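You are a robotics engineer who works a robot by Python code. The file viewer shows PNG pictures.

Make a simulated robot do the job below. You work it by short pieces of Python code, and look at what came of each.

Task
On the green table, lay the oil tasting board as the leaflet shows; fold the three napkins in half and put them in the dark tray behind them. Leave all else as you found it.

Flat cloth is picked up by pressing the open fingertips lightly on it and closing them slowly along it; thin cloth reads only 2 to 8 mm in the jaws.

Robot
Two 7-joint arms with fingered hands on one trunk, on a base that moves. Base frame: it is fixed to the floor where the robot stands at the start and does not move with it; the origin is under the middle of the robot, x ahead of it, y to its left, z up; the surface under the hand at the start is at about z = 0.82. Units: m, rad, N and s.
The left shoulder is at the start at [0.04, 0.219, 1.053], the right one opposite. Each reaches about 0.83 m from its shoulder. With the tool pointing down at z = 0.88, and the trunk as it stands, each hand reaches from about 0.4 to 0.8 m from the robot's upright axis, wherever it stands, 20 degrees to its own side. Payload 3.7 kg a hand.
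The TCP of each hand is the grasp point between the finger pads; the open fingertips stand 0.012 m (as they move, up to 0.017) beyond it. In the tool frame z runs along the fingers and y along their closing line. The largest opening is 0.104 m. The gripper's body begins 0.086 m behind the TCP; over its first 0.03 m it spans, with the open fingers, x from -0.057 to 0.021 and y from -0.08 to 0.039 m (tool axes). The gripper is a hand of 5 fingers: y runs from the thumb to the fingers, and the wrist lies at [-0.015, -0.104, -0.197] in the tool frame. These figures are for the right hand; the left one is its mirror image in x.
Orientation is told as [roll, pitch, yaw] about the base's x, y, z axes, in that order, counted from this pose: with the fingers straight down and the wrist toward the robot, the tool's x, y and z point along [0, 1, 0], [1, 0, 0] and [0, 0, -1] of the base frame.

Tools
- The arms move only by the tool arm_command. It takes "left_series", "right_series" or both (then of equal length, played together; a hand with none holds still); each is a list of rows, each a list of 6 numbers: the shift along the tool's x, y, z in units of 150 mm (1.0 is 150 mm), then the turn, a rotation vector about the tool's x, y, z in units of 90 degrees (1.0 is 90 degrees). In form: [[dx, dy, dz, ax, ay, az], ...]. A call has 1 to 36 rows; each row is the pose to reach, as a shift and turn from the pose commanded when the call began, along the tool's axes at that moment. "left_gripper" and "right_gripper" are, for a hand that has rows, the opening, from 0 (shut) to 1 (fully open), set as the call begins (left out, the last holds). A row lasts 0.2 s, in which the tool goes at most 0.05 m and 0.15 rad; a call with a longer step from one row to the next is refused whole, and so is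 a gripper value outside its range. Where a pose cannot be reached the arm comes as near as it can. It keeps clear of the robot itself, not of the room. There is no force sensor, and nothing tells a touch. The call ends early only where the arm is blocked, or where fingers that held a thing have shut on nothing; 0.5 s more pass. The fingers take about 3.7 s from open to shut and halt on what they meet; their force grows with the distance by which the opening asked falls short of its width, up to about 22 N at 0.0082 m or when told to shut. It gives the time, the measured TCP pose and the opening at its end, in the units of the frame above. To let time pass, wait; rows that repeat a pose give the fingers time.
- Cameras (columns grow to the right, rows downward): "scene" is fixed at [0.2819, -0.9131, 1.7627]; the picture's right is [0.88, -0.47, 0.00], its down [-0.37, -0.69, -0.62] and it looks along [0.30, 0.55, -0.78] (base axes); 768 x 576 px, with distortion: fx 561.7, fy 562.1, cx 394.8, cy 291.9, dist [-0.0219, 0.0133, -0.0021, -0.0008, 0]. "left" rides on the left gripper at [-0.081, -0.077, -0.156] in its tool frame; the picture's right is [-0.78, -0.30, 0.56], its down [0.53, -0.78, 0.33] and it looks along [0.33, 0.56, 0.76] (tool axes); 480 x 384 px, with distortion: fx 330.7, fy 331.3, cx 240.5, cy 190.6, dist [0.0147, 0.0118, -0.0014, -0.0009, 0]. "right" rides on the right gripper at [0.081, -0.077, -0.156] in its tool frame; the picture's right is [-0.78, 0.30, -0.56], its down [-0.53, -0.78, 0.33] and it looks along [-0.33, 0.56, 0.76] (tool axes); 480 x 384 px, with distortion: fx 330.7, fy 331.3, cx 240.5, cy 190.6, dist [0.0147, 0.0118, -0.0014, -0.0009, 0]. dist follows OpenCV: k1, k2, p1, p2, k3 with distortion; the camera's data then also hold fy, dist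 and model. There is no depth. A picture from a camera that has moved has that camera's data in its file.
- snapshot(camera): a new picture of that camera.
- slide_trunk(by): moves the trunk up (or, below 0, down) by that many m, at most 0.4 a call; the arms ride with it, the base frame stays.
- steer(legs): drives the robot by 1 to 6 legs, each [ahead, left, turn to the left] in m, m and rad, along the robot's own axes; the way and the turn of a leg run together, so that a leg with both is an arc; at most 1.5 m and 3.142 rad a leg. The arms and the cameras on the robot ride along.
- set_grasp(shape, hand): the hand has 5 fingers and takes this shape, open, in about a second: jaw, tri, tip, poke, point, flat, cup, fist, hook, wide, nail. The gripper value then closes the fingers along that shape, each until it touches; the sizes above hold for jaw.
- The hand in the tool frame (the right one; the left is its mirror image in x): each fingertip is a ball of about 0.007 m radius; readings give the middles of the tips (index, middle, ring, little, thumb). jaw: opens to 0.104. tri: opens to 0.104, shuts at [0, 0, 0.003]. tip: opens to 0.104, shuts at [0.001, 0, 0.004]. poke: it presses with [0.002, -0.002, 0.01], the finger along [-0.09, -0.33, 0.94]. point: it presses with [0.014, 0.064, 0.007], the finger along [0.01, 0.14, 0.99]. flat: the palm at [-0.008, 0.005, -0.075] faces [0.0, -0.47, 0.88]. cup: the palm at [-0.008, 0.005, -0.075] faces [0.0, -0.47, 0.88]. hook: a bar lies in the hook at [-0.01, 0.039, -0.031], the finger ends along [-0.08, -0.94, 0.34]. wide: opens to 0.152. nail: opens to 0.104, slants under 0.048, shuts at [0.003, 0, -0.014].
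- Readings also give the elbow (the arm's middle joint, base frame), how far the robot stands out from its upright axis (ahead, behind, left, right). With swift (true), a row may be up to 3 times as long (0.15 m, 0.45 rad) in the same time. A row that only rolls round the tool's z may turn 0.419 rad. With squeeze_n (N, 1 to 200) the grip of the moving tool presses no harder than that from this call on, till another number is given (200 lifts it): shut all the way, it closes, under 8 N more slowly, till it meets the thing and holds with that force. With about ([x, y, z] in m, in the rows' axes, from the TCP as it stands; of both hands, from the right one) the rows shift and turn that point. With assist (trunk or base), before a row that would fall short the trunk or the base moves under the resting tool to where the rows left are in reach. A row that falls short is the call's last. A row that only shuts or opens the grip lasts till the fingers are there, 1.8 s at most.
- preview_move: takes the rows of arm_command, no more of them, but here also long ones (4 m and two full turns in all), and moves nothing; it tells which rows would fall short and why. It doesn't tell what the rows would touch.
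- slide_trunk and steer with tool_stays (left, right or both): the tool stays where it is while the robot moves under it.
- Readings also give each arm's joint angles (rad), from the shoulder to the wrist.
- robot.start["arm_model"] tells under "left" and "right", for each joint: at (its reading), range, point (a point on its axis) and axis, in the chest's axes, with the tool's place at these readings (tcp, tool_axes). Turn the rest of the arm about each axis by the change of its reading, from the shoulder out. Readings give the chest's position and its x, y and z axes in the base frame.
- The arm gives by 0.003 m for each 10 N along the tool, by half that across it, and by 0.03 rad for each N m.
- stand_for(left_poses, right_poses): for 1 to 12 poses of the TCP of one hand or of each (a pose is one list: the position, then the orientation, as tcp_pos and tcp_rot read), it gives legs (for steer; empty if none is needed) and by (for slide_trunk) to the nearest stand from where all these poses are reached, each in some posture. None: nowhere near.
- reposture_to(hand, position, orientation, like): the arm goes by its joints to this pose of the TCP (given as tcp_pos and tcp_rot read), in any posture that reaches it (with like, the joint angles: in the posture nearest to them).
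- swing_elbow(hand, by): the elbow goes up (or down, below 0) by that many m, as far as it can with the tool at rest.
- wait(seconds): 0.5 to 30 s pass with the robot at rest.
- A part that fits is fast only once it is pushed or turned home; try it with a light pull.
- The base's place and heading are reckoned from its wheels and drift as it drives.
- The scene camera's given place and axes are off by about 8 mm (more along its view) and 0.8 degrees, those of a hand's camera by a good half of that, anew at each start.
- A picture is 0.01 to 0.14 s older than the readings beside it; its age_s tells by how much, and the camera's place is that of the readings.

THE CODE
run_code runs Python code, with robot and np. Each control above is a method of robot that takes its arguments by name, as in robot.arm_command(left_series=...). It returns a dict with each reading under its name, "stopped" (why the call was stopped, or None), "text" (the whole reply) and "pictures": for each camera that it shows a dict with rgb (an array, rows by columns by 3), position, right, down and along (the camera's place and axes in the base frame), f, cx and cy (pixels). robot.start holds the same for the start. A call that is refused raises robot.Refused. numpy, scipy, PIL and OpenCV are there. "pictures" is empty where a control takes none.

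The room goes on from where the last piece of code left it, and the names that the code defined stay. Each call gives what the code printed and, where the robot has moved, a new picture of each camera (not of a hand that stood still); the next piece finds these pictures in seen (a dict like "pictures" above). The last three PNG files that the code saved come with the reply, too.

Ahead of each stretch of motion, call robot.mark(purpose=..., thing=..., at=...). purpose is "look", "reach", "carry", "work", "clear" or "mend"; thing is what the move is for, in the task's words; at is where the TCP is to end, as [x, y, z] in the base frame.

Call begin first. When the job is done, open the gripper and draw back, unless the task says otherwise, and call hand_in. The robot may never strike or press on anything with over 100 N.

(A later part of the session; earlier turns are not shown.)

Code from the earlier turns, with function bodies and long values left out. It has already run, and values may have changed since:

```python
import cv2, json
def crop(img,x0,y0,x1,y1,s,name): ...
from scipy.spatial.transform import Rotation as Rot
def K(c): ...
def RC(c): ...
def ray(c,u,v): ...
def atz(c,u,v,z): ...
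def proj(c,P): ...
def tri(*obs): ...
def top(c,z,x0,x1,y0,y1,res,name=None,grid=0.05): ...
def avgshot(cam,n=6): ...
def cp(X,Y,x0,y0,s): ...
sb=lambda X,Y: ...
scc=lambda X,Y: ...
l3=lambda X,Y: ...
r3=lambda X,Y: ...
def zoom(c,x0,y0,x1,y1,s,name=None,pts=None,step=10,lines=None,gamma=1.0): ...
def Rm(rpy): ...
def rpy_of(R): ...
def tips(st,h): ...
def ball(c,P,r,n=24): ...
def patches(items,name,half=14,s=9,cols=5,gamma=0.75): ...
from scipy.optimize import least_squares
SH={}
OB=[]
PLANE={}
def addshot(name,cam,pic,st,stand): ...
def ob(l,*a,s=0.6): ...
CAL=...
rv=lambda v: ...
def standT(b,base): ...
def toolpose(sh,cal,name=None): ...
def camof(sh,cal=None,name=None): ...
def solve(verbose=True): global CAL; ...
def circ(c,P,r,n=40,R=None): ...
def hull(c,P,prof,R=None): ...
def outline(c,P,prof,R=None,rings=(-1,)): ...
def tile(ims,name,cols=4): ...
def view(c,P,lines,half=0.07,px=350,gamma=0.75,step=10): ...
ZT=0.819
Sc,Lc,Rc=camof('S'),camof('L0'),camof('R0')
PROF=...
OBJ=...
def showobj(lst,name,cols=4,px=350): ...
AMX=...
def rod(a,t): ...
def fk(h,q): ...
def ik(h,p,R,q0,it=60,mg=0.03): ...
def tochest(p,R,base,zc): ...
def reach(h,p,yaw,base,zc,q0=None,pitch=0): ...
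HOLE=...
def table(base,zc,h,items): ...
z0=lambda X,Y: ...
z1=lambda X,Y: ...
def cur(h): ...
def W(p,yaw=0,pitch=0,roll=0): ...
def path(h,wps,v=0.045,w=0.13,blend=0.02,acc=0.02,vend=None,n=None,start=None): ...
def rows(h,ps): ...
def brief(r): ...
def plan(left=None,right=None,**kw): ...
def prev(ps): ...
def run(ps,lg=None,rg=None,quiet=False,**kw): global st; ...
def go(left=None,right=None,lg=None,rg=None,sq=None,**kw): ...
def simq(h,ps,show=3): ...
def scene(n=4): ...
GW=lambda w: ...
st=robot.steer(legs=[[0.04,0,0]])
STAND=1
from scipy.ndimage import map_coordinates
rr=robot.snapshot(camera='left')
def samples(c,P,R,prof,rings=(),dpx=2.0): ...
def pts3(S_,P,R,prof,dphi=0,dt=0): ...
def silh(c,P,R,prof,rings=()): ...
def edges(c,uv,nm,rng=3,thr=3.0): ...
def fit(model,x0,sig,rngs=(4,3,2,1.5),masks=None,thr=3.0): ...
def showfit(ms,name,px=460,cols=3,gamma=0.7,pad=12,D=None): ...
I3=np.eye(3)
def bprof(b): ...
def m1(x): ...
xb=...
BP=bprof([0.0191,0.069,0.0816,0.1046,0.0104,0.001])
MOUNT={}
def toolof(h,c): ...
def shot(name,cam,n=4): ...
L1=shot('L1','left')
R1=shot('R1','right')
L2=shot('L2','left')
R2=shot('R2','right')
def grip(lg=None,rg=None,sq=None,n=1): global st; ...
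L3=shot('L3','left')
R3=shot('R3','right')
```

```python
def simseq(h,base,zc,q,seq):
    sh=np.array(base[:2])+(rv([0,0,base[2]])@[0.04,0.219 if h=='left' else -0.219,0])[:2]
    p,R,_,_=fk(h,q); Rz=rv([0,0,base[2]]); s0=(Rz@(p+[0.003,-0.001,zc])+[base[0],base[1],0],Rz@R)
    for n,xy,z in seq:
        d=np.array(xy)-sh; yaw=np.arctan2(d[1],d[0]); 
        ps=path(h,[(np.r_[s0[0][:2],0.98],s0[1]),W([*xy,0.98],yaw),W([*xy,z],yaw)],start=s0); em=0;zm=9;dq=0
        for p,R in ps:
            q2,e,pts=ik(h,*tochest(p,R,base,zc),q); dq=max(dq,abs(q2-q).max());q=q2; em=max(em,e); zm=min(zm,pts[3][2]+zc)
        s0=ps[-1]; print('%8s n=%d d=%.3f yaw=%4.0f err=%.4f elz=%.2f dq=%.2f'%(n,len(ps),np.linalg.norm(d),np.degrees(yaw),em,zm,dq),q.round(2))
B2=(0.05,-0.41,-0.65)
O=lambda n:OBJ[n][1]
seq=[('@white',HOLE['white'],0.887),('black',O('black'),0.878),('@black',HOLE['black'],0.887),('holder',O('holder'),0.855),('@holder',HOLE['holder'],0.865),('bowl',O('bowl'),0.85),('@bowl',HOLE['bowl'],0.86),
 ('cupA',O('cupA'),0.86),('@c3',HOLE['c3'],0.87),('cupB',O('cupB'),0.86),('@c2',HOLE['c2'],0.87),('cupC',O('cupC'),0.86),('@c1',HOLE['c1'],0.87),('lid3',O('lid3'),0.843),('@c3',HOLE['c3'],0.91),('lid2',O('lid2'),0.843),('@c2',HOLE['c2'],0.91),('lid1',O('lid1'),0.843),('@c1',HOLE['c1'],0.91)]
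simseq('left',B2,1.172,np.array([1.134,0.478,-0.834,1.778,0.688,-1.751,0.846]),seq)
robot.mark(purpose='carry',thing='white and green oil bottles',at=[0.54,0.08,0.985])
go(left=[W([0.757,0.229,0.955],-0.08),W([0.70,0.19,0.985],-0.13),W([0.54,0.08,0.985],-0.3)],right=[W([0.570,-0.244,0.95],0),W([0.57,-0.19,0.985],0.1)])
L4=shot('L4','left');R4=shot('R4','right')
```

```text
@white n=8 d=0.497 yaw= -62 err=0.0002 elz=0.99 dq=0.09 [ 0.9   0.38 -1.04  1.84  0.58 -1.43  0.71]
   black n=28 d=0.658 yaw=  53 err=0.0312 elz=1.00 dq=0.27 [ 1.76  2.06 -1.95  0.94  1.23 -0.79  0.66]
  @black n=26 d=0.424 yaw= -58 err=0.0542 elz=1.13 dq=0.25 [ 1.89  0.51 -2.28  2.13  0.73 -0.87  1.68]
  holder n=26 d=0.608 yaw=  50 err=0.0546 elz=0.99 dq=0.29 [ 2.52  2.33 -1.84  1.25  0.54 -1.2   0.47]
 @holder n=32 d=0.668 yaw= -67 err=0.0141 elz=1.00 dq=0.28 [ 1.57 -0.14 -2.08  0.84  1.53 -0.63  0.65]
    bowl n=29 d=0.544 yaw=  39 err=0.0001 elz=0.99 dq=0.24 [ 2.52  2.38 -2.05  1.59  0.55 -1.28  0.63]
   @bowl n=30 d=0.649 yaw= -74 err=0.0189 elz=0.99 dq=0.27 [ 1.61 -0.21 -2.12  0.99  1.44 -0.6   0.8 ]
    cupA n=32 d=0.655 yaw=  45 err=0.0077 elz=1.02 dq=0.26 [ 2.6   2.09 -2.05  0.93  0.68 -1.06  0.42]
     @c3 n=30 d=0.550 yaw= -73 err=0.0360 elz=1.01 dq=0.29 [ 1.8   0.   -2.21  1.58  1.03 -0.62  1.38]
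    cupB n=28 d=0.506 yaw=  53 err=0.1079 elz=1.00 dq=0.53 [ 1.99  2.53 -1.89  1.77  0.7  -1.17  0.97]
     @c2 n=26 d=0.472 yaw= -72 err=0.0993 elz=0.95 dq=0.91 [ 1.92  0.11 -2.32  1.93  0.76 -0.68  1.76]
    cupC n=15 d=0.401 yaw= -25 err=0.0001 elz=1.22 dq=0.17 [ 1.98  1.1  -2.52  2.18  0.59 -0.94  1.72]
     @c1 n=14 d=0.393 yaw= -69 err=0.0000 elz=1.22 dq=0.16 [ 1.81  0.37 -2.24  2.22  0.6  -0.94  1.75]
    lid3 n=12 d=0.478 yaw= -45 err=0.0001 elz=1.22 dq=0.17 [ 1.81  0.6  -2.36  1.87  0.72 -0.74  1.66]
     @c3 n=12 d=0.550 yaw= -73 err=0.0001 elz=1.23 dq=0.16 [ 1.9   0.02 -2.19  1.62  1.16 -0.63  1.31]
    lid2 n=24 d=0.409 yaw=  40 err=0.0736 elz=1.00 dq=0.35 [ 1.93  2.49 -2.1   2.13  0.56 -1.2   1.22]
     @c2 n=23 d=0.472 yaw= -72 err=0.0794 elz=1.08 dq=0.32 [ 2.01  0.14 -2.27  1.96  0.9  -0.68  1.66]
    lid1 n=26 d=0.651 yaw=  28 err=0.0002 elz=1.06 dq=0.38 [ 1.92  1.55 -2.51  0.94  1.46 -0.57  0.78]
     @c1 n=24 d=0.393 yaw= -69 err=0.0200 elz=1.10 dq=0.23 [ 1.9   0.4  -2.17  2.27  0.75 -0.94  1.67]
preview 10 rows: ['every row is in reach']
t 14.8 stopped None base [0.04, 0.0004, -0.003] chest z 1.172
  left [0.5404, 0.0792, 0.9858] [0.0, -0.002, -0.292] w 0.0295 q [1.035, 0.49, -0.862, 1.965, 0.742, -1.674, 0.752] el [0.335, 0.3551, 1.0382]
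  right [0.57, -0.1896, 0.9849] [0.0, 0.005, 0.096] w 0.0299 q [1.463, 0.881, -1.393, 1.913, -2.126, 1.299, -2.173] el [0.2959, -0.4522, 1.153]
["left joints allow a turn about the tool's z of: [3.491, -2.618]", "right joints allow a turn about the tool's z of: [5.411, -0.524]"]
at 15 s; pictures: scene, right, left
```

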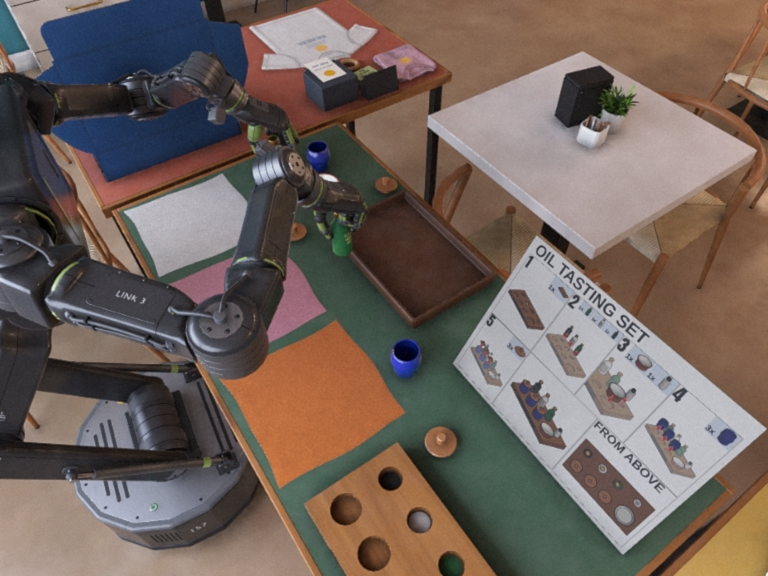

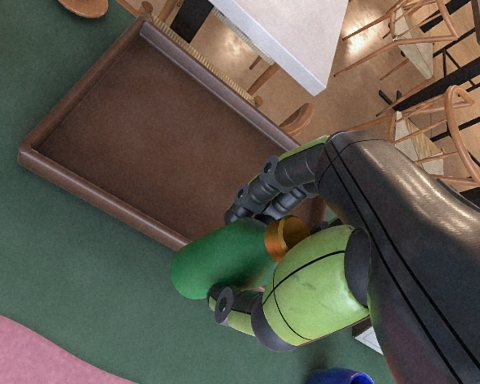

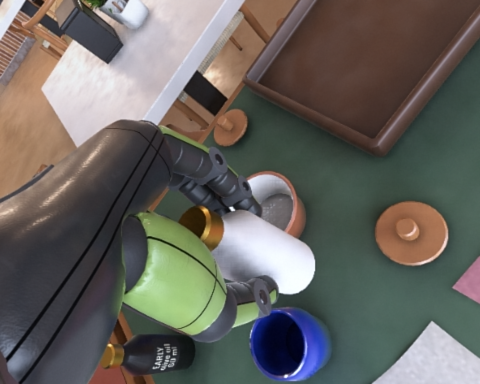

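```python
def shoulder(h,base=None):
    base=st['robot x, y, heading'] if base is None else base
    return np.array(base[:2])+(rv([0,0,base[2]])@[0.04,0.219 if h=='left' else -0.219,0])[:2]
def polar(h,xy,base=None):
    d=np.array(xy[:2])-shoulder(h,base); return np.linalg.norm(d),np.arctan2(d[1],d[0])
def arcwps(h,a,ya,b,yb,z,base=None,rmid=0.43):
    """way points from over a to over b, keeping at least rmid from the shoulder in between"""
    sh=shoulder(h,base); (ra,ta),(rb,tb)=polar(h,a,base),polar(h,b,base); out=[]; n=max(1,int(abs(tb-ta)/0.15))
    for k in range(1,n):
        s=k/n; t=ta+(tb-ta)*s; rl=np.sin(tb-ta)*ra*rb/(ra*np.sin(t-ta)+rb*np.sin(tb-t))
        rm=min(rmid,ra+(rb-ra)*s); r=np.log(np.exp(rl*30)+np.exp((rm-0.015)*30))/30
        out.append(W([sh[0]+r*np.cos(t),sh[1]+r*np.sin(t),z],ya+(yb-ya)*s))
    return out
def simseq(h,base,zc,q,seq,zt=0.97,dy=0):
    p,R,_,_=fk(h,q); Rz=rv([0,0,base[2]]); s0=(Rz@(p+[0.003,-0.001,zc])+[base[0],base[1],0],Rz@R)
    for n,xy,z in seq:
        d,yaw=polar(h,xy,base); yaw+=dy; y0=rpy_of(s0[1])[2]
        ps=path(h,[(np.r_[s0[0][:2],zt],s0[1])]+arcwps(h,s0[0],y0,xy,yaw,zt,base)+[W([*xy,zt],yaw),W([*xy,z],yaw)],start=s0); em=0;zm=9;dq=0;lim=9
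        for p,R in ps:
            q2,e,pts=ik(h,*tochest(p,R,base,zc),q); dq=max(dq,abs(q2-q).max());q=q2; em=max(em,e); zm=min(zm,pts[3][2]+zc); lim=min(lim,(q-AMX[h]['lo']).min(),(AMX[h]['hi']-q).min())
        s0=ps[-1]; print('%8s n=%d d=%.3f yaw=%4.0f err=%.4f elz=%.2f dq=%.2f lim=%.2f'%(n,len(ps),d,np.degrees(yaw),em,zm,dq,lim),q.round(2))
q0=np.array(st['left_joint angles'])
for B in[(0.05,-0.41,-0.65),(0.04,-0.43,-0.55)]:
    print(B,shoulder('left',B)); simseq('left',B,1.172,q0,seq)
```

```text
(0.05, -0.41, -0.65) [ 0.2144 -0.2599]
  @white n=6 d=0.497 yaw= -62 err=0.0002 elz=0.99 dq=0.08 lim=0.35 [ 0.89  0.38 -1.03  1.84  0.57 -1.44  0.7 ]
   black n=28 d=0.658 yaw=  53 err=0.0002 elz=1.00 dq=0.26 lim=0.18 [ 0.93  1.92 -1.95  0.94  2.01 -0.41  0.63]
  @black n=27 d=0.424 yaw= -58 err=0.0470 elz=1.23 dq=0.29 lim=0.04 [-1.07  2.52  0.72  2.22  0.72 -0.7   1.68]
  holder n=26 d=0.608 yaw=  50 err=0.0405 elz=1.01 dq=0.19 lim=0.04 [-0.69  0.82  1.28  1.25  0.59 -1.18  0.51]
 @holder n=32 d=0.668 yaw= -67 err=0.2797 elz=1.02 dq=0.20 lim=0.09 [-0.94  2.48  0.82  2.11  0.82 -0.51  1.46]
    bowl n=29 d=0.544 yaw=  39 err=0.2748 elz=0.98 dq=0.27 lim=0.09 [-0.56  0.73  1.1   1.59  0.51 -1.31  0.58]
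   @bowl n=30 d=0.649 yaw= -74 err=0.2791 elz=0.98 dq=0.37 lim=0.05 [-1.02  2.51  0.9   2.15  0.74 -0.51  1.49]
    cupA n=32 d=0.655 yaw=  45 err=0.2743 elz=1.02 dq=0.22 lim=0.05 [-0.55  1.05  1.09  0.93  0.69 -1.05  0.43]
     @c3 n=30 d=0.550 yaw= -73 err=0.1803 elz=1.02 dq=0.24 lim=0.03 [-1.1   2.53  0.87  2.12  0.86 -0.47  1.36]
    cupB n=29 d=0.506 yaw=  53 err=0.1746 elz=0.99 dq=0.16 lim=0.03 [-0.81  0.53  1.33  1.77  0.54 -1.36  0.69]
     @c2 n=28 d=0.472 yaw= -72 err=0.1564 elz=0.99 dq=0.18 lim=0.11 [-0.98  2.45  0.73  2.29  0.75 -0.49  1.49]
    cupC n=15 d=0.401 yaw= -25 err=0.1508 elz=1.23 dq=0.16 lim=0.04 [-1.11  2.08  0.55  2.18  0.58 -0.92  1.77]
     @c1 n=13 d=0.393 yaw= -69 err=0.0878 elz=1.24 dq=0.22 lim=0.07 [-1.08  2.47  0.74  2.37  0.61 -0.66  1.63]
    lid3 n=11 d=0.478 yaw= -45 err=0.0815 elz=1.27 dq=0.18 lim=0.04 [-1.11  2.49  0.57  1.98  0.68 -0.59  1.76]
     @c3 n=12 d=0.550 yaw= -73 err=0.1762 elz=1.27 dq=0.16 lim=0.03 [-1.02  2.52  0.9   2.14  0.99 -0.48  1.28]
    lid2 n=26 d=0.409 yaw=  40 err=0.1713 elz=0.96 dq=0.18 lim=0.05 [-0.75  0.43  1.1   2.13  0.44 -1.44  0.79]
     @c2 n=24 d=0.472 yaw= -72 err=0.1109 elz=0.96 dq=0.24 lim=0.05 [-1.07  2.52  0.9   2.22  0.89 -0.6   1.39]
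    lid1 n=26 d=0.651 yaw=  28 err=0.1058 elz=1.09 dq=0.31 lim=0.05 [-0.8   1.65  0.09  0.94  1.57 -0.5   0.79]
     @c1 n=25 d=0.393 yaw= -69 err=0.0787 elz=1.08 dq=0.35 lim=0.09 [-0.98  2.48  0.78  2.4   0.77 -0.67  1.57]
(0.04, -0.43, -0.55) [ 0.1886 -0.2642]
  @white n=6 d=0.506 yaw= -59 err=0.0002 elz=0.99 dq=0.10 lim=0.35 [ 0.91  0.32 -1.06  1.8   0.57 -1.43  0.69]
   black n=28 d=0.678 yaw=  52 err=0.0002 elz=1.00 dq=0.28 lim=0.28 [ 0.79  1.75 -1.72  0.76  2.1  -0.48  0.47]
  @black n=27 d=0.435 yaw= -55 err=0.0731 elz=1.20 dq=0.33 lim=0.06 [-1.    2.51  0.69  2.23  0.74 -0.62  1.64]
  holder n=26 d=0.629 yaw=  48 err=0.0667 elz=1.02 dq=0.20 lim=0.06 [-0.56  0.97  1.09  1.12  0.64 -1.12  0.49]
 @holder n=31 d=0.675 yaw= -65 err=0.2861 elz=1.03 dq=0.25 lim=0.08 [-1.07  2.45  0.94  2.12  0.77 -0.55  1.41]
    bowl n=29 d=0.566 yaw=  38 err=0.2819 elz=1.03 dq=0.15 lim=0.07 [-0.66  0.97  0.89  1.48  0.68 -1.15  0.74]
   @bowl n=30 d=0.653 yaw= -72 err=0.3052 elz=1.04 dq=0.17 lim=0.08 [-0.99  2.48  0.89  2.19  0.73 -0.44  1.47]
    cupA n=32 d=0.677 yaw=  43 err=0.3011 elz=1.04 dq=0.24 lim=0.08 [-0.34  1.25  0.61  0.73  0.92 -0.91  0.42]
     @c3 n=30 d=0.554 yaw= -71 err=0.2054 elz=1.04 dq=0.27 lim=0.05 [-1.1   2.5   0.93  2.24  0.66 -0.57  1.52]
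    cupB n=29 d=0.525 yaw=  51 err=0.1994 elz=1.00 dq=0.24 lim=0.05 [-0.8   0.68  1.21  1.68  0.59 -1.3   0.72]
     @c2 n=28 d=0.476 yaw= -68 err=0.1547 elz=1.01 dq=0.16 lim=0.06 [-1.01  2.5   0.78  2.28  0.76 -0.5   1.48]
    cupC n=15 d=0.422 yaw= -23 err=0.1491 elz=1.24 dq=0.17 lim=0.03 [-1.12  2.21  0.55  2.11  0.62 -0.84  1.79]
     @c1 n=13 d=0.399 yaw= -65 err=0.1090 elz=1.25 dq=0.19 lim=0.08 [-0.99  2.48  0.69  2.39  0.62 -0.59  1.63]
    lid3 n=11 d=0.494 yaw= -43 err=0.1023 elz=1.30 dq=0.18 lim=0.09 [-0.99  2.48  0.52  2.04  0.7  -0.5   1.72]
     @c3 n=12 d=0.554 yaw= -71 err=0.2065 elz=1.30 dq=0.26 lim=0.09 [-0.99  2.48  0.93  2.27  0.81 -0.55  1.45]
    lid2 n=25 d=0.431 yaw=  38 err=0.2010 elz=0.97 dq=0.24 lim=0.09 [-0.71  0.58  0.98  2.05  0.47 -1.4   0.79]
     @c2 n=24 d=0.476 yaw= -68 err=0.1340 elz=0.97 dq=0.24 lim=0.07 [-1.04  2.49  0.89  2.26  0.9  -0.56  1.36]
    lid1 n=26 d=0.676 yaw=  27 err=0.1290 elz=1.13 dq=0.33 lim=0.03 [-1.12  1.95  0.    0.88  2.22 -0.31  0.54]
     @c1 n=25 d=0.399 yaw= -65 err=0.0794 elz=1.21 dq=0.59 lim=0.03 [-0.98  2.53  0.8   2.38  0.78 -0.65  1.58]
at 15 s; pictures: none, as the robot has not moved
```

```python
DAT={'left':[[1.398,0.394,-0.757,1.646,0.81,-1.934,0.784],[1.133,0.478,-0.834,1.782,0.688,-1.749,0.848],[1.267,0.372,-0.789,0.878,0.77,-1.215,0.22],[1.147,0.333,-0.796,0.778,0.726,-1.035,0.192],[1.035,0.49,-0.862,1.965,0.742,-1.674,0.752]],
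'right':[[1.854,1.005,-1.173,1.85,-1.73,1.709,-2.342],[1.618,1.141,-1.276,2.066,-1.904,1.468,-2.229],[1.408,1.004,-1.388,1.932,-2.166,1.26,-2.161],[1.236,0.981,-1.454,1.868,-2.353,1.091,-2.087],[1.463,0.881,-1.393,1.913,-2.126,1.299,-2.173]]}
for h,Q in DAT.items():
    for a,b in zip(Q[:-1],Q[1:]):
        A=fk(h,a)[:2];B=fk(h,b)[:2];q=np.array(a)
        for p,R in path(h,[B],start=A,v=0.01): q,e,_=ik(h,p,R,q)
        print(h,(q-b).round(3),'moved',(np.array(b)-a).round(2))
```

```text
left [-0.001 -0.001  0.002  0.    -0.001 -0.001 -0.001] moved [-0.26  0.08 -0.08  0.14 -0.12  0.18  0.06]
left [ 0.006  0.005 -0.019  0.     0.015  0.006  0.006] moved [ 0.13 -0.11  0.04 -0.9   0.08  0.53 -0.63]
left [ 0.004  0.004 -0.016  0.001  0.011  0.004  0.006] moved [-0.12 -0.04 -0.01 -0.1  -0.04  0.18 -0.03]
left [-0.027 -0.021  0.037  0.    -0.023 -0.023 -0.026] moved [-0.11  0.16 -0.07  1.19  0.02 -0.64  0.56]
right [-0.002 -0.     0.002  0.    -0.     0.001 -0.   ] moved [-0.24  0.14 -0.1   0.22 -0.17 -0.24  0.11]
right [ 0.013  0.001 -0.016  0.     0.003 -0.006  0.004] moved [-0.21 -0.14 -0.11 -0.13 -0.26 -0.21  0.07]
right [ 0.008  0.001 -0.01   0.     0.001 -0.003  0.004] moved [-0.17 -0.02 -0.07 -0.06 -0.19 -0.17  0.07]
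right [-0.017 -0.002  0.022  0.    -0.006  0.01  -0.007] moved [ 0.23 -0.1   0.06  0.04  0.23  0.21 -0.09]
at 15 s; pictures: none, as the robot has not moved
```

```python
def track(h,ps,q,base,zc,s0,sub=4):
    out=[];a=s0
    for b in ps:
        d=Rot.from_matrix(b[1]@a[1].T).as_rotvec()
        for k in range(1,sub+1):
            q,e,pts=ik(h,*tochest(a[0]+(b[0]-a[0])*k/sub,rv(d*k/sub)@a[1],base,zc),q,it=12)
        out.append((q,e,rv([0,0,base[2]])@pts[3]+[base[0],base[1],zc]));a=b
    return out
def swivel(h,q,dz):
    q=np.array(q,float);p,R,pts,axs=fk(h,q); z=pts[3][2]+dz
    for i in range(400):
        pp,RR,pts,axs=fk(h,q); J=np.vstack([np.cross(axs,pp-pts).T,axs.T]); n=np.linalg.svd(J)[2][-1]
        g=(fk(h,q+1e-3*n)[2][3][2]-pts[3][2])/1e-3; e=z-pts[3][2]
        if abs(e)<1e-3: break
        q=ik(h,p,R,q+n*np.clip(e/g,-0.02,0.02))[0]
    return q
def simseq(h,base,zc,q,seq,zt=0.97,dy=0,verb=False):
    p,R,_,_=fk(h,q); Rz=rv([0,0,base[2]]); s0=(Rz@(p+[0.003,-0.001,zc])+[base[0],base[1],0],Rz@R)
    for n,xy,z in seq:
        d,yaw=polar(h,xy,base); yaw+=dy(yaw) if callable(dy) else dy; y0=rpy_of(s0[1])[2]
        ps=path(h,[(np.r_[s0[0][:2],zt],s0[1])]+arcwps(h,s0[0],y0,xy,yaw,zt,base)+[W([*xy,zt],yaw),W([*xy,z],yaw)],start=s0)
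        T=track(h,ps,q,base,zc,s0); Q=np.array([t[0] for t in T]); q=Q[-1]; s0=ps[-1]
        print('%8s n=%d d=%.3f yaw=%4.0f err=%.4f elz=%.2f dq=%.2f lim=%.2f'%(n,len(ps),d,np.degrees(yaw),max(t[1] for t in T),min(t[2][2] for t in T),abs(np.diff(Q,axis=0)).max(),min((Q-AMX[h]['lo']).min(),(AMX[h]['hi']-Q).min())),q.round(2))
        if verb: print(Q[::2].round(2))
simseq('left',B2,1.172,q0,seq[:3],verb=True)
q1=swivel('left',q0,0.12); print(q1)
simseq('left',B2,1.172,q1,seq)
```

```text
@white n=6 d=0.497 yaw= -62 err=0.0001 elz=0.99 dq=0.08 lim=0.35 [ 0.89  0.38 -1.03  1.84  0.57 -1.44  0.7 ]
[[ 1.02  0.48 -0.88  1.96  0.73 -1.66  0.75]
 [ 1.02  0.36 -0.96  1.89  0.69 -1.6   0.71]
 [ 0.91  0.38 -1.03  1.85  0.59 -1.46  0.7 ]]
   black n=28 d=0.658 yaw=  53 err=0.0002 elz=1.00 dq=0.25 lim=0.19 [ 1.01  1.93 -1.96  0.94  1.92 -0.44  0.66]
[[ 0.91  0.37 -1.02  1.85  0.59 -1.46  0.7 ]
 [ 1.02  0.39 -0.94  1.93  0.7  -1.63  0.73]
 [ 0.93  0.62 -0.83  2.13  0.74 -1.69  0.82]
 [ 0.84  0.84 -0.7   2.2   0.77 -1.68  0.89]
 [ 0.71  1.08 -0.57  2.21  0.82 -1.61  0.97]
 [ 0.51  1.39 -0.44  2.21  0.91 -1.44  1.11]
 [ 0.4   1.84 -0.59  2.21  1.01 -1.08  1.37]
 [ 0.5   2.09 -0.88  2.21  1.03 -0.88  1.52]
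 [ 0.57  2.26 -1.12  2.19  1.03 -0.76  1.6 ]
 [ 0.61  2.37 -1.31  2.1   1.07 -0.65  1.6 ]
 [ 0.59  2.36 -1.44  1.86  1.25 -0.53  1.45]
 [ 0.64  2.27 -1.53  1.53  1.59 -0.49  1.07]
 [ 0.85  2.09 -1.64  1.07  1.84 -0.6   0.67]
 [ 0.98  1.95 -1.91  0.95  1.91 -0.46  0.66]]
  @black n=27 d=0.424 yaw= -58 err=0.0002 elz=0.97 dq=0.35 lim=0.17 [ 0.73  0.55 -0.93  2.13  0.53 -1.55  0.77]
[[ 0.99  1.95 -1.91  0.95  1.91 -0.46  0.66]
 [ 0.86  2.09 -1.65  1.06  1.84 -0.6   0.66]
 [ 0.63  2.27 -1.54  1.52  1.6  -0.48  1.06]
 [ 0.56  2.37 -1.45  1.86  1.26 -0.49  1.47]
 [ 0.58  2.39 -1.33  2.1   1.06 -0.62  1.63]
 [ 0.54  2.29 -1.13  2.19  1.02 -0.73  1.63]
 [ 0.46  2.13 -0.88  2.21  1.02 -0.83  1.55]
 [ 0.34  1.91 -0.58  2.21  1.02 -1.01  1.42]
 [ 0.34  1.38 -0.26  2.21  0.9  -1.45  1.1 ]
 [ 0.62  1.06 -0.45  2.21  0.8  -1.64  0.94]
 [ 0.77  0.83 -0.61  2.21  0.75 -1.71  0.86]
 [ 0.86  0.63 -0.75  2.19  0.72 -1.74  0.81]
 [ 0.82  0.53 -0.88  2.17  0.62 -1.66  0.78]
 [ 0.73  0.55 -0.93  2.13  0.53 -1.55  0.77]]
[ 1.5028  0.6664 -1.4487  1.9648  0.9976 -1.3194  1.0482]
  @white n=6 d=0.497 yaw= -62 err=0.0002 elz=1.10 dq=0.09 lim=0.55 [ 1.33  0.49 -1.57  1.84  0.78 -1.16  1.06]
   black n=28 d=0.658 yaw=  53 err=0.0002 elz=1.11 dq=0.25 lim=0.24 [ 1.67  2.04 -1.97  0.94  1.31 -0.74  0.68]
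  @black n=27 d=0.424 yaw= -58 err=0.0002 elz=1.10 dq=0.25 lim=0.23 [ 1.29  0.7  -1.57  2.13  0.7  -1.25  1.19]
  holder n=26 d=0.608 yaw=  50 err=0.0002 elz=1.11 dq=0.19 lim=0.25 [ 1.59  2.11 -1.99  1.25  1.12 -0.72  0.98]
 @holder n=32 d=0.668 yaw= -67 err=0.0002 elz=1.10 dq=0.22 lim=0.28 [ 1.32 -0.08 -1.51  0.84  1.02 -0.89  0.53]
    bowl n=29 d=0.544 yaw=  39 err=0.0002 elz=1.10 dq=0.22 lim=0.32 [ 1.47  2.06 -1.95  1.59  0.92 -0.77  1.27]
   @bowl n=30 d=0.649 yaw= -74 err=0.0002 elz=1.09 dq=0.21 lim=0.27 [ 1.3  -0.13 -1.55  0.99  0.96 -0.91  0.62]
    cupA n=32 d=0.655 yaw=  45 err=0.0002 elz=1.10 dq=0.22 lim=0.27 [ 1.53  1.85 -2.05  0.93  1.45 -0.62  0.74]
     @c3 n=30 d=0.550 yaw= -73 err=0.0002 elz=1.09 dq=0.22 lim=0.30 [ 1.3   0.17 -1.58  1.58  0.8  -1.09  0.93]
    cupB n=29 d=0.506 yaw=  53 err=0.0002 elz=1.09 dq=0.16 lim=0.08 [ 1.56  2.41 -1.95  1.77  0.82 -0.9   1.29]
     @c2 n=28 d=0.472 yaw= -72 err=0.0002 elz=1.08 dq=0.14 lim=0.08 [ 1.26  0.38 -1.6   1.93  0.7  -1.2   1.08]
    cupC n=15 d=0.401 yaw= -25 err=0.0002 elz=1.09 dq=0.13 lim=0.26 [ 1.16  1.26 -1.54  2.18  0.61 -1.15  1.37]
     @c1 n=13 d=0.393 yaw= -69 err=0.0002 elz=1.08 dq=0.14 lim=0.22 [ 1.22  0.57 -1.62  2.22  0.6  -1.29  1.2 ]
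    lid3 n=11 d=0.478 yaw= -45 err=0.0002 elz=1.08 dq=0.14 lim=0.23 [ 1.2   0.79 -1.53  1.87  0.67 -1.1   1.14]
     @c3 n=12 d=0.550 yaw= -73 err=0.0002 elz=1.09 dq=0.11 lim=0.56 [ 1.36  0.18 -1.53  1.62  0.87 -1.15  0.91]
    lid2 n=26 d=0.409 yaw=  40 err=0.0002 elz=1.11 dq=0.17 lim=0.15 [ 1.52  2.32 -2.05  2.13  0.58 -1.    1.58]
     @c2 n=24 d=0.472 yaw= -72 err=0.0002 elz=1.10 dq=0.18 lim=0.15 [ 1.33  0.38 -1.54  1.96  0.79 -1.26  1.06]
    lid1 n=26 d=0.651 yaw=  28 err=0.0002 elz=1.11 dq=0.22 lim=0.31 [ 1.16  1.56 -1.71  0.94  1.43 -0.59  0.78]
     @c1 n=25 d=0.393 yaw= -69 err=0.0002 elz=1.10 dq=0.23 lim=0.23 [ 1.3   0.57 -1.55  2.27  0.72 -1.36  1.19]
at 15 s; pictures: none, as the robot has not moved
```

```python
def leg(tgt,base=None):
    b=np.array(st['robot x, y, heading'] if base is None else base); th=tgt[2]-b[2]; d=(rv([0,0,-b[2]])@np.r_[np.array(tgt[:2])-b[:2],0])[:2]
    V=np.eye(2) if abs(th)<1e-4 else np.array([[np.sin(th),-(1-np.cos(th))],[1-np.cos(th),np.sin(th)]])/th
    return [float(v) for v in np.r_[np.linalg.solve(V,d),th]]
lg_=leg(B2); print(lg_)
robot.mark(purpose='carry',thing='white and green oil bottles',at=[0.496,-0.65,0.985])
st=robot.steer(legs=[lg_]); STAND=2; brief(st); print(st['stands out'])
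if st['stopped'] is None:
    st=robot.swing_elbow(hand='left',by=0.12); brief(st)
L5=shot('L5','left');R5=shot('R5','right');S5=scene()
a=zoom(L5,0,0,480,384,2.5,'a.png',step=20,gamma=0.8,lines=[circ(L5,[*HOLE[k],0.845],r_) for k,r_ in [('black',.0203),('white',.0203),('green',.0203),('c1',.0253),('c2',.0253),('c3',.0253)]])
a=zoom(R5,0,0,480,384,2.5,'b.png',step=20,gamma=0.8,lines=[circ(R5,[*HOLE[k],0.845],r_) for k,r_ in [('black',.0203),('white',.0203),('green',.0203),('c1',.0253),('c2',.0253),('c3',.0253),('bowl',.037),('holder',.016)]])
```

```text
[0.14359070127750415, -0.39231867703039536, -0.647]
t 17.9 stopped None base [0.055, -0.4097, -0.611] chest z 1.1721
  left [0.509, -0.6326, 0.9853] [0.0, 0.0, -0.904] w 0.0281 q [1.035, 0.49, -0.862, 1.962, 0.742, -1.672, 0.75] el [0.4989, -0.288, 1.037]
  right [0.3784, -0.8697, 0.9848] [0.004, 0.0, -0.517] w 0.0295 q [1.461, 0.885, -1.393, 1.915, -2.129, 1.292, -2.173] el [0.0028, -0.925, 1.1519]
[0.59, 0.34, 0.43, 0.52]
t 19.2 stopped None base [0.055, -0.4098, -0.611] chest z 1.1723
  left [0.5097, -0.6318, 0.9856] [0.002, -0.003, -0.902] w 0.0284 q [1.471, 0.663, -1.412, 1.963, 0.981, -1.34, 1.035] el [0.5308, -0.2559, 1.1499]
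  right [0.3786, -0.8687, 0.9846] [0.004, 0.0, -0.515] w 0.0295 q [1.459, 0.885, -1.393, 1.915, -2.129, 1.292, -2.171] el [0.0029, -0.9249, 1.1529]
at 19 s; pictures: scene, right, left, a.png, b.png
```

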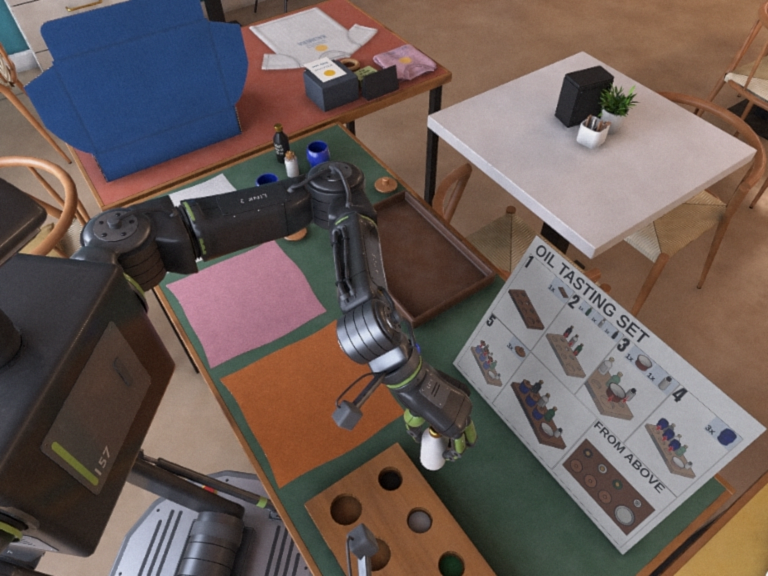

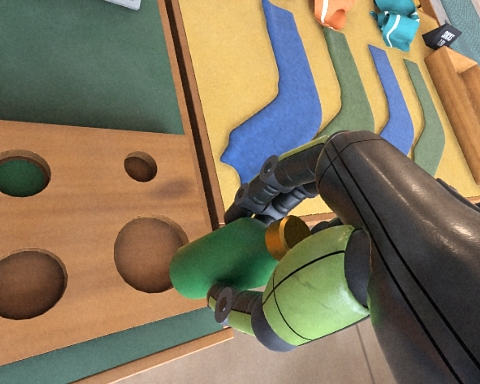

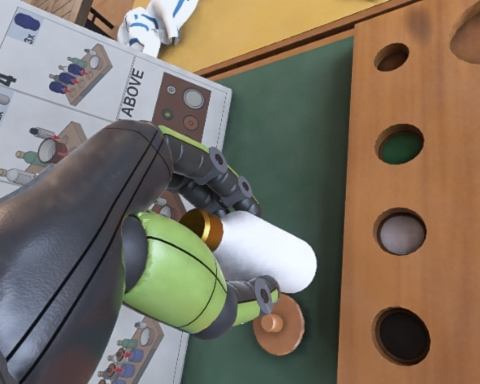

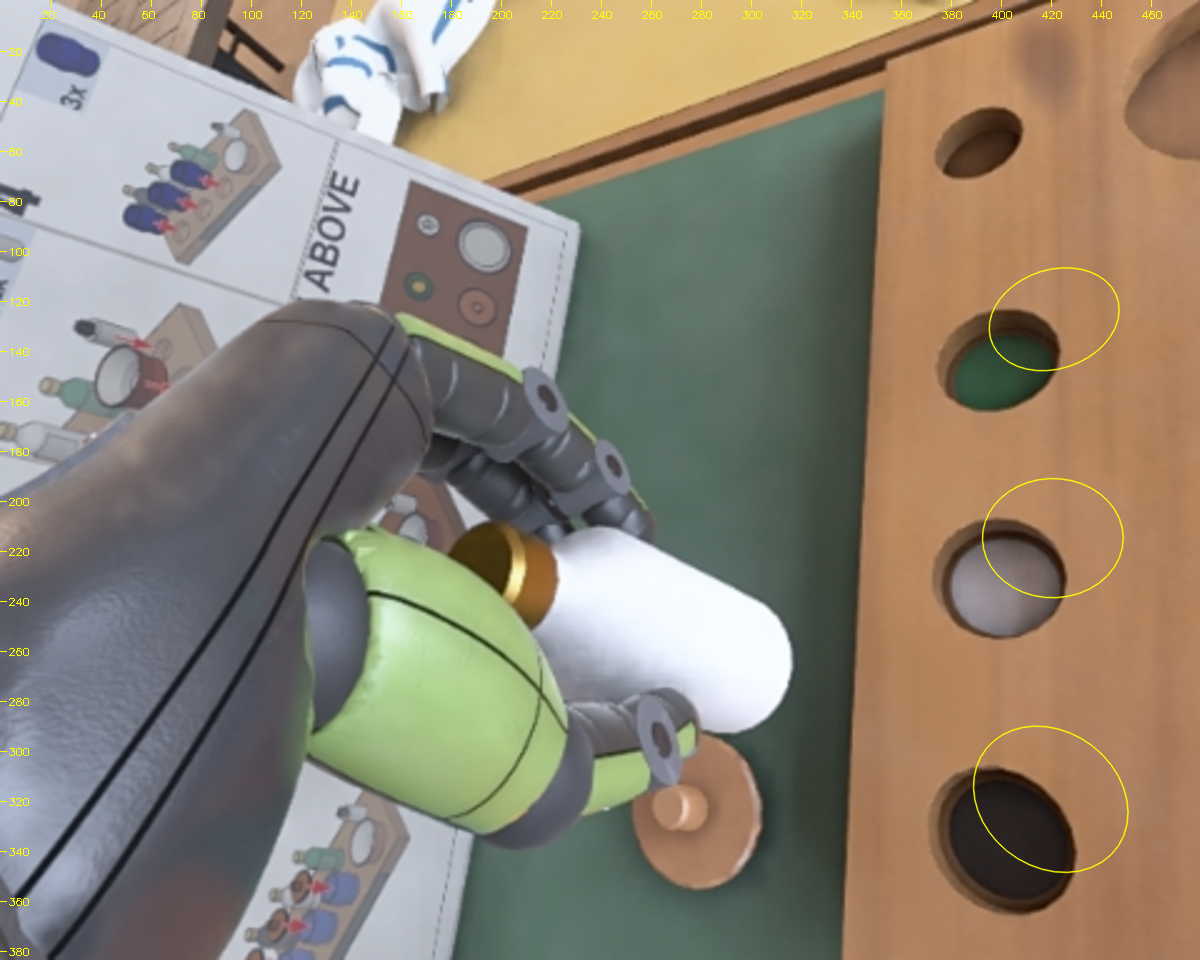

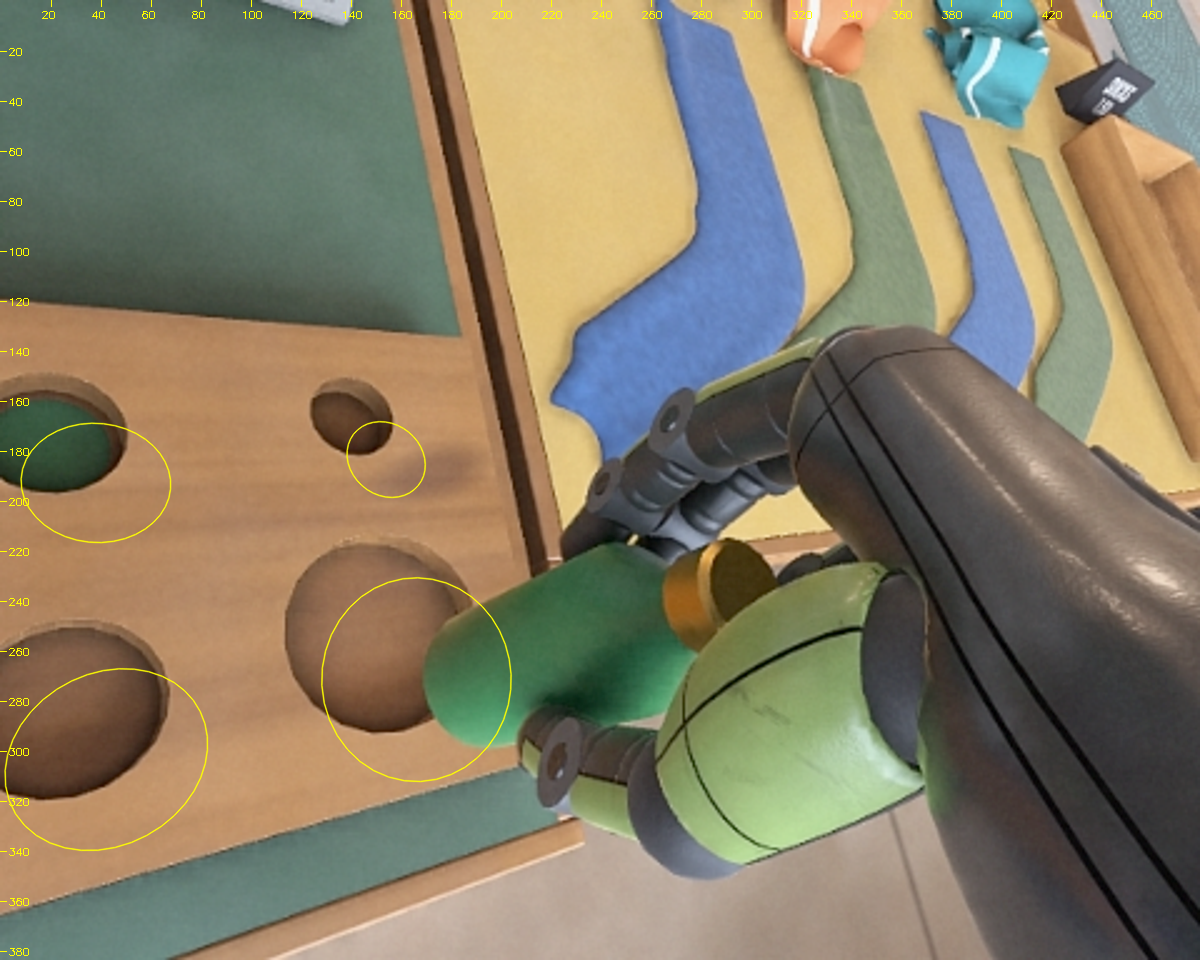

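```python
print(st['left_fingertips'],st['right_fingertips'])
def ringm(c,P,r_,w=1): return (c,np.array(P,float),I3,[(-1e-5,r_),(0,r_)],(1,),w)
def fitring(c,uv,z,r_,rng=(4,3,2,1.5),mask=None,sr=0.001):
    p=atz(c,*uv,z); x=fit(lambda x:[ringm(c,[x[0],x[1],z],x[2])],[p[0],p[1],r_],[.004,.004,sr],rng,masks=[mask],thr=2)
    return x,proj(c,[x[0],x[1],z])[0]
ZB=0.845; ms=[]; HOBS={}
Sx=dict(Sc)
for n,c,cn,uv,r_ in [('black',Sx,'S',proj(Sc,[*HOLE['black'],ZB])[0],.0203),('white',Sx,'S',proj(Sc,[*HOLE['white'],ZB])[0],.0203),('green',Sx,'S',proj(Sc,[*HOLE['green'],ZB])[0],.0203),('c1',Sx,'S',proj(Sc,[*HOLE['c1'],ZB])[0],.0253),('c2',Sx,'S',proj(Sc,[*HOLE['c2'],ZB])[0],.0253),
   ('black',L5,'L5',(399,334),.0203),('white',L5,'L5',(398.5,230.5),.0203),('green',L5,'L5',(398,143),.0203),('holder',L5,'L5',(390.5,56.5),.016),
   ('green',R5,'R5',(21,172),.0203),('holder',R5,'R5',(140,165.5),.016),('bowl',R5,'R5',(151,252),.037),('c3',R5,'R5',(27,282),.0253)]:
    print(n,cn,end=' '); x,u=fitring(c,uv,ZB,r_,rng=(2,1.5,1.2) if cn=='S' else (3,2,1.5)); HOBS[n,cn]=u; ms.append(ringm(c,[x[0],x[1],ZB],x[2]))
showfit(ms,'a.png',px=280,cols=5,pad=6)
```

```text
[[-0.0086, 0.0189, 0.0037], [0.0088, 0.0191, 0.004], [0.0244, -0.0047, -0.0657], [0.0369, -0.0051, -0.0714], [-0.0012, -0.0257, 0.0026]] [[0.0088, 0.0208, 0.004], [-0.0089, 0.0215, 0.0037], [-0.0246, -0.0044, -0.0651], [-0.0372, -0.0056, -0.0715], [-0.0008, -0.0256, 0.0032]]
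black S fit n 52 inl 1.00 med 0.08px x [ 0.4413 -0.6177  0.0199] sd [0.0002 0.0001 0.0001]
white S fit n 53 inl 0.96 med 0.08px x [ 0.4496 -0.6985  0.0202] sd [0.0002 0.0001 0.0001]
green S fit n 32 inl 0.94 med 0.07px x [ 0.4579 -0.7786  0.0199] sd [0.0002 0.0002 0.0002]
c1 S fit n 66 inl 1.00 med 0.06px x [ 0.3559 -0.6267  0.0251] sd [0.0001 0.0001 0.0001]
c2 S fit n 66 inl 0.95 med 0.07px x [ 0.3641 -0.7071  0.0252] sd [0.0001 0.0001 0.0001]
black L5 fit n 98 inl 1.00 med 0.12px x [ 0.4522 -0.6023  0.0204] sd [0. 0. 0.]
white L5 fit n 97 inl 0.99 med 0.13px x [ 0.4626 -0.6826  0.0205] sd [0.0001 0.0001 0.    ]
green L5 fit n 93 inl 1.00 med 0.12px x [ 0.4731 -0.7631  0.0204] sd [0.0001 0.0001 0.    ]
holder L5 fit n 66 inl 1.00 med 0.12px x [ 0.4929 -0.8597  0.0163] sd [0.0001 0.0001 0.0001]
green R5 fit n 67 inl 1.00 med 0.12px x [ 0.4727 -0.7654  0.0205] sd [0.0001 0.0001 0.0001]
holder R5 fit n 72 inl 1.00 med 0.10px x [ 0.4916 -0.862   0.0164] sd [0.0001 0.0001 0.0001]
bowl R5 fit n 156 inl 0.90 med 0.17px x [ 0.407  -0.8723  0.0365] sd [0.0001 0.0001 0.    ]
c3 R5 fit n 75 inl 1.00 med 0.12px x [ 0.3872 -0.7758  0.0256] sd [0.0001 0.0001 0.    ]
at 19 s; pictures: a.png
```

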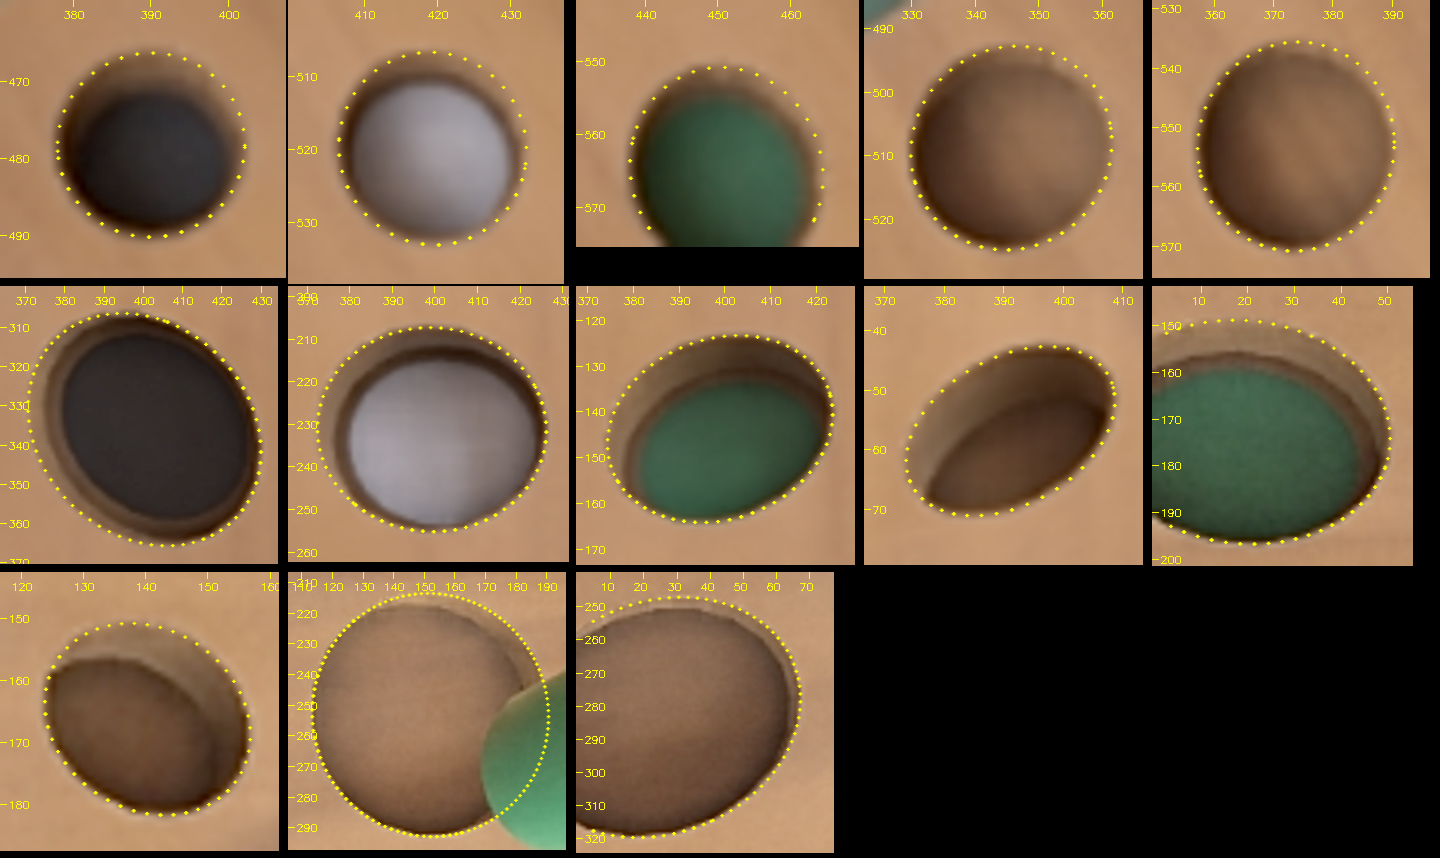

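```python
for (n,cn),u in HOBS.items():
    OB.append((cn,'h_'+n,u[0],u[1],0.3)); PLANE['h_'+n]=('board',0)
PLANE['boardFL']=('board',0)
def notthumb(h):
    # part of the picture free of the thumb's thick base
    if h=='left': poly=np.float32([[100,205],[150,208],[190,225],[222,262],[232,300],[230,384],[100,384]])
    else: poly=np.float32([[400,215],[345,222],[300,238],[268,272],[256,310],[256,384],[400,384]])
    return lambda uv:np.array([cv2.pointPolygonTest(poly,(float(a),float(b)),True)<-1 for a,b in uv])
def addbottle(lm,cn,p,mask=None):
    c=camof(cn); x=fit(lambda x:[(c,x,I3,BP,())],[p[0],p[1],ZT],[.003]*3,(3,2,1.5),masks=[mask])
    for s_,hh in(('_b',0),('_t',0.1046)):
        u=proj(c,x+[0,0,hh])[0]; OB.append((cn,lm+s_,u[0],u[1],0.35))
    PLANE[lm+'_b']=('table',0);PLANE[lm+'_t']=('table',0.1046)
for cn in('S','R0','R1','R2'): addbottle('green',cn,(0.569,-0.244),notthumb('right') if cn=='R2' else None)
for cn in('S','L1','L2'): addbottle('white',cn,(0.759,0.229),notthumb('left') if cn=='L2' else None)
ob('lfBR','S',622.5,554.2,'L5',231.5,89.5,s=1.0)
ob('boardFR','L5',353.3,24,'R5',183.5,134,s=1.2); PLANE['boardFR']=('board',0)
ob('lid3','S',440.7,437,'L5',267.3,322.2,s=0.7); PLANE['lid3']=('table',0.030)
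ob('pinkFR','R1',102.5,358.5,'R2',137.5,371,s=1);ob('orFL','R1',139,362,'R2',185.5,376,s=1)
ob('wtL','L1',113.5,14.5,s=1.5)
solve()
for k in CAL['arm']: print(k,CAL['arm'][k])
for l,p in CAL['lm'].items():
    if l[:2] in('h_','gr','wh','li','bo'): print(l,p)
```

```text
fit n 51 inl 0.94 med 0.23px x [ 0.567  -0.2452  0.821 ] sd [0.0011 0.0026 0.0035]
fit n 79 inl 0.97 med 0.12px x [ 0.5682 -0.2436  0.8187] sd [0.0004 0.0002 0.0009]
fit n 111 inl 0.96 med 0.13px x [ 0.5695 -0.2445  0.8207] sd [0.0001 0.0002 0.0004]
fit n 106 inl 0.83 med 0.25px x [ 0.5698 -0.2448  0.8165] sd [0.0001 0.0001 0.0004]
fit n 49 inl 0.98 med 0.13px x [0.7593 0.2274 0.82  ] sd [0.0015 0.0037 0.0029]
fit n 107 inl 0.98 med 0.12px x [0.7573 0.2286 0.8218] sd [0.0001 0.0001 0.0004]
fit n 123 inl 0.97 med 0.13px x [0.7581 0.2291 0.8207] sd [0.0001 0.0001 0.0002]
  res ('L1', 'wtL') [ 73.6758 130.354 ]
cost 294.7 n 310
scene [ 0.0049  0.0024  0.0089 -0.0011 -0.0085 -0.003 ]
left [-0.0029  0.0046  0.0022  0.0019 -0.0016 -0.0006]
right [-0.0012 -0.0006  0.0009 -0.003  -0.0045  0.0043]
pl {'table': np.float64(0.8178610531546487), 'board': np.float64(0.838351353966344)}
stand {0: array([0., 0., 0.]), 1: array([ 0.0008,  0.0045, -0.0019]), 2: array([-0.0032, -0.0041, -0.0183])}
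L0 [ 0.0006  0.0005  0.0011  0.0014 -0.0055  0.0018]
R0 [ 0.0001  0.0018  0.0001 -0.0023 -0.0011  0.0055]
L1 [ 0.0011  0.0005 -0.0024 -0.002   0.0051  0.001 ]
R1 [-0.     -0.0003 -0.0018 -0.0005 -0.0008  0.0018]
L2 [-0.0006 -0.0006 -0.0004  0.0002  0.0005 -0.    ]
R2 [-0.0004  0.0005  0.0029  0.0012 -0.0006 -0.0027]
L5 [ 0.0003 -0.0011 -0.0024  0.0011 -0.     -0.0016]
R5 [-0.0004  0.0009 -0.0006  0.0001  0.0004  0.0006]
boardFL [ 0.4873 -0.5672  0.8385]
bowl [0.6373 0.0836 0.8586]
lid1 [0.7897 0.0464 0.8501]
boardFR [ 0.5283 -0.9277  0.8385]
green_b [ 0.5708 -0.2414  0.8177]
green_t [ 0.5704 -0.2415  0.9225]
h_black [ 0.447  -0.6145  0.8383]
h_bowl [ 0.3964 -0.8843  0.8383]
h_c1 [ 0.3611 -0.6241  0.8383]
h_c2 [ 0.3698 -0.705   0.8383]
h_c3 [ 0.3777 -0.7858  0.8383]
h_green [ 0.4646 -0.7767  0.8389]
h_holder [ 0.4828 -0.8752  0.838 ]
h_white [ 0.4559 -0.6957  0.8383]
lid3 [ 0.5556 -0.5944  0.8477]
white_b [0.7597 0.2323 0.8179]
white_t [0.7601 0.2326 0.9225]
at 19 s; pictures: none, as the robot has not moved
```

```python
OB[:]=[o if not(o[0]=='R2' and o[1].startswith('green')) else o[:4]+(1.0,) for o in OB if not(o[0]=='L1' and o[1]=='wtL')]
solve()
for k in CAL['arm']: print(k,CAL['arm'][k])
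ZT=CAL['pl']['table'];ZB=CAL['pl']['board']; Sc=camof('S')
HOLE={k[2:]:v[:2].copy() for k,v in CAL['lm'].items() if k.startswith('h_')}; print(HOLE,ZT,ZB)
L5=camof('L5');R5=camof('R5')
HR={}
for n,c in [('black',L5),('white',L5),('green',L5),('holder',L5),('holder',R5),('green',R5),('bowl',R5),('c3',R5),('c1',Sc)]:
    r0={'h':.0165,'c':.0255}.get(n[0],.037 if n=='bowl' else .0207)
    print(n,end=' ');x,u=fitring(c,proj(c,[*HOLE[n],ZB])[0],ZB,r0,rng=(2,1.5,1.2)); HR[n]=x[2]
# floors
for n,c in [('holder',L5),('holder',R5),('green',L5),('c3',R5),('bowl',R5)]:
    pass
ims=[]
for n,c in [('holder',L5),('holder',R5),('green',L5),('green',R5),('c3',R5),('bowl',R5)]:
    ims.append(view(c,[*HOLE[n],ZB],[circ(c,[*HOLE[n],ZB-d],HR[n]) for d in(0,0.012)],half=HR[n]*1.4,px=440,gamma=0.9))
tile(ims,'a.png',3)
```

```text
cost 19.6 n 308
scene [ 0.0038  0.003   0.0047  0.0004 -0.0086 -0.0085]
left [-0.0031  0.0045  0.0003  0.0008 -0.0021 -0.001 ]
right [-0.0012 -0.0012 -0.0008 -0.0009 -0.0048  0.0051]
pl {'table': np.float64(0.8183651535902394), 'board': np.float64(0.8446252104181705)}
stand {0: array([0., 0., 0.]), 1: array([-0.0001,  0.0048, -0.0061]), 2: array([-0.0059, -0.0066, -0.0223])}
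L0 [ 0.0008  0.0003  0.0005 -0.0004 -0.0007  0.0008]
R0 [-0.0012  0.0002  0.0004 -0.0029  0.001   0.0022]
L1 [ 0.0003  0.0001  0.0002 -0.0002 -0.      0.    ]
R1 [ 0.0002 -0.0004 -0.0018 -0.0015 -0.0006  0.0017]
L2 [-0.0001 -0.0002 -0.0007  0.0002 -0.0004  0.    ]
R2 [-0.0004  0.0005  0.0023  0.0015 -0.     -0.0016]
L5 [ 0.0001 -0.0011 -0.0006  0.0005  0.0004 -0.001 ]
R5 [-0.0002  0.001   0.0004 -0.0001 -0.0004  0.0011]
{'black': array([ 0.4417, -0.6186]), 'bowl': array([ 0.3908, -0.8858]), 'c1': array([ 0.3563, -0.6276]), 'c2': array([ 0.3646, -0.7081]), 'c3': array([ 0.3728, -0.7885]), 'green': array([ 0.4587, -0.7798]), 'holder': array([ 0.4761, -0.8771]), 'white': array([ 0.4502, -0.6992])} 0.8183651535902394 0.8446252104181705
black fit n 99 inl 0.99 med 0.07px x [ 0.4417 -0.6187  0.0204] sd [0. 0. 0.]
white fit n 97 inl 0.99 med 0.07px x [ 0.4502 -0.6992  0.0205] sd [0.0001 0.0001 0.    ]
green fit n 93 inl 1.00 med 0.07px x [ 0.4587 -0.7799  0.0204] sd [0.0001 0.0001 0.    ]
holder fit n 66 inl 1.00 med 0.07px x [ 0.4761 -0.8769  0.0163] sd [0.0001 0.0001 0.0001]
holder fit n 71 inl 1.00 med 0.07px x [ 0.4759 -0.8771  0.0165] sd [0.0001 0.0001 0.0001]
green fit n 65 inl 1.00 med 0.08px x [ 0.4588 -0.7798  0.0205] sd [0.0001 0.0001 0.0001]
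bowl fit n 150 inl 0.95 med 0.17px x [ 0.3908 -0.8858  0.0367] sd [0.0001 0.0001 0.0001]
c3 fit n 74 inl 1.00 med 0.08px x [ 0.3728 -0.7885  0.0257] sd [0.0001 0.0001 0.    ]
c1 fit n 66 inl 1.00 med 0.06px x [ 0.3563 -0.6276  0.0252] sd [0.0001 0.0001 0.0001]
at 19 s; pictures: a.png
```

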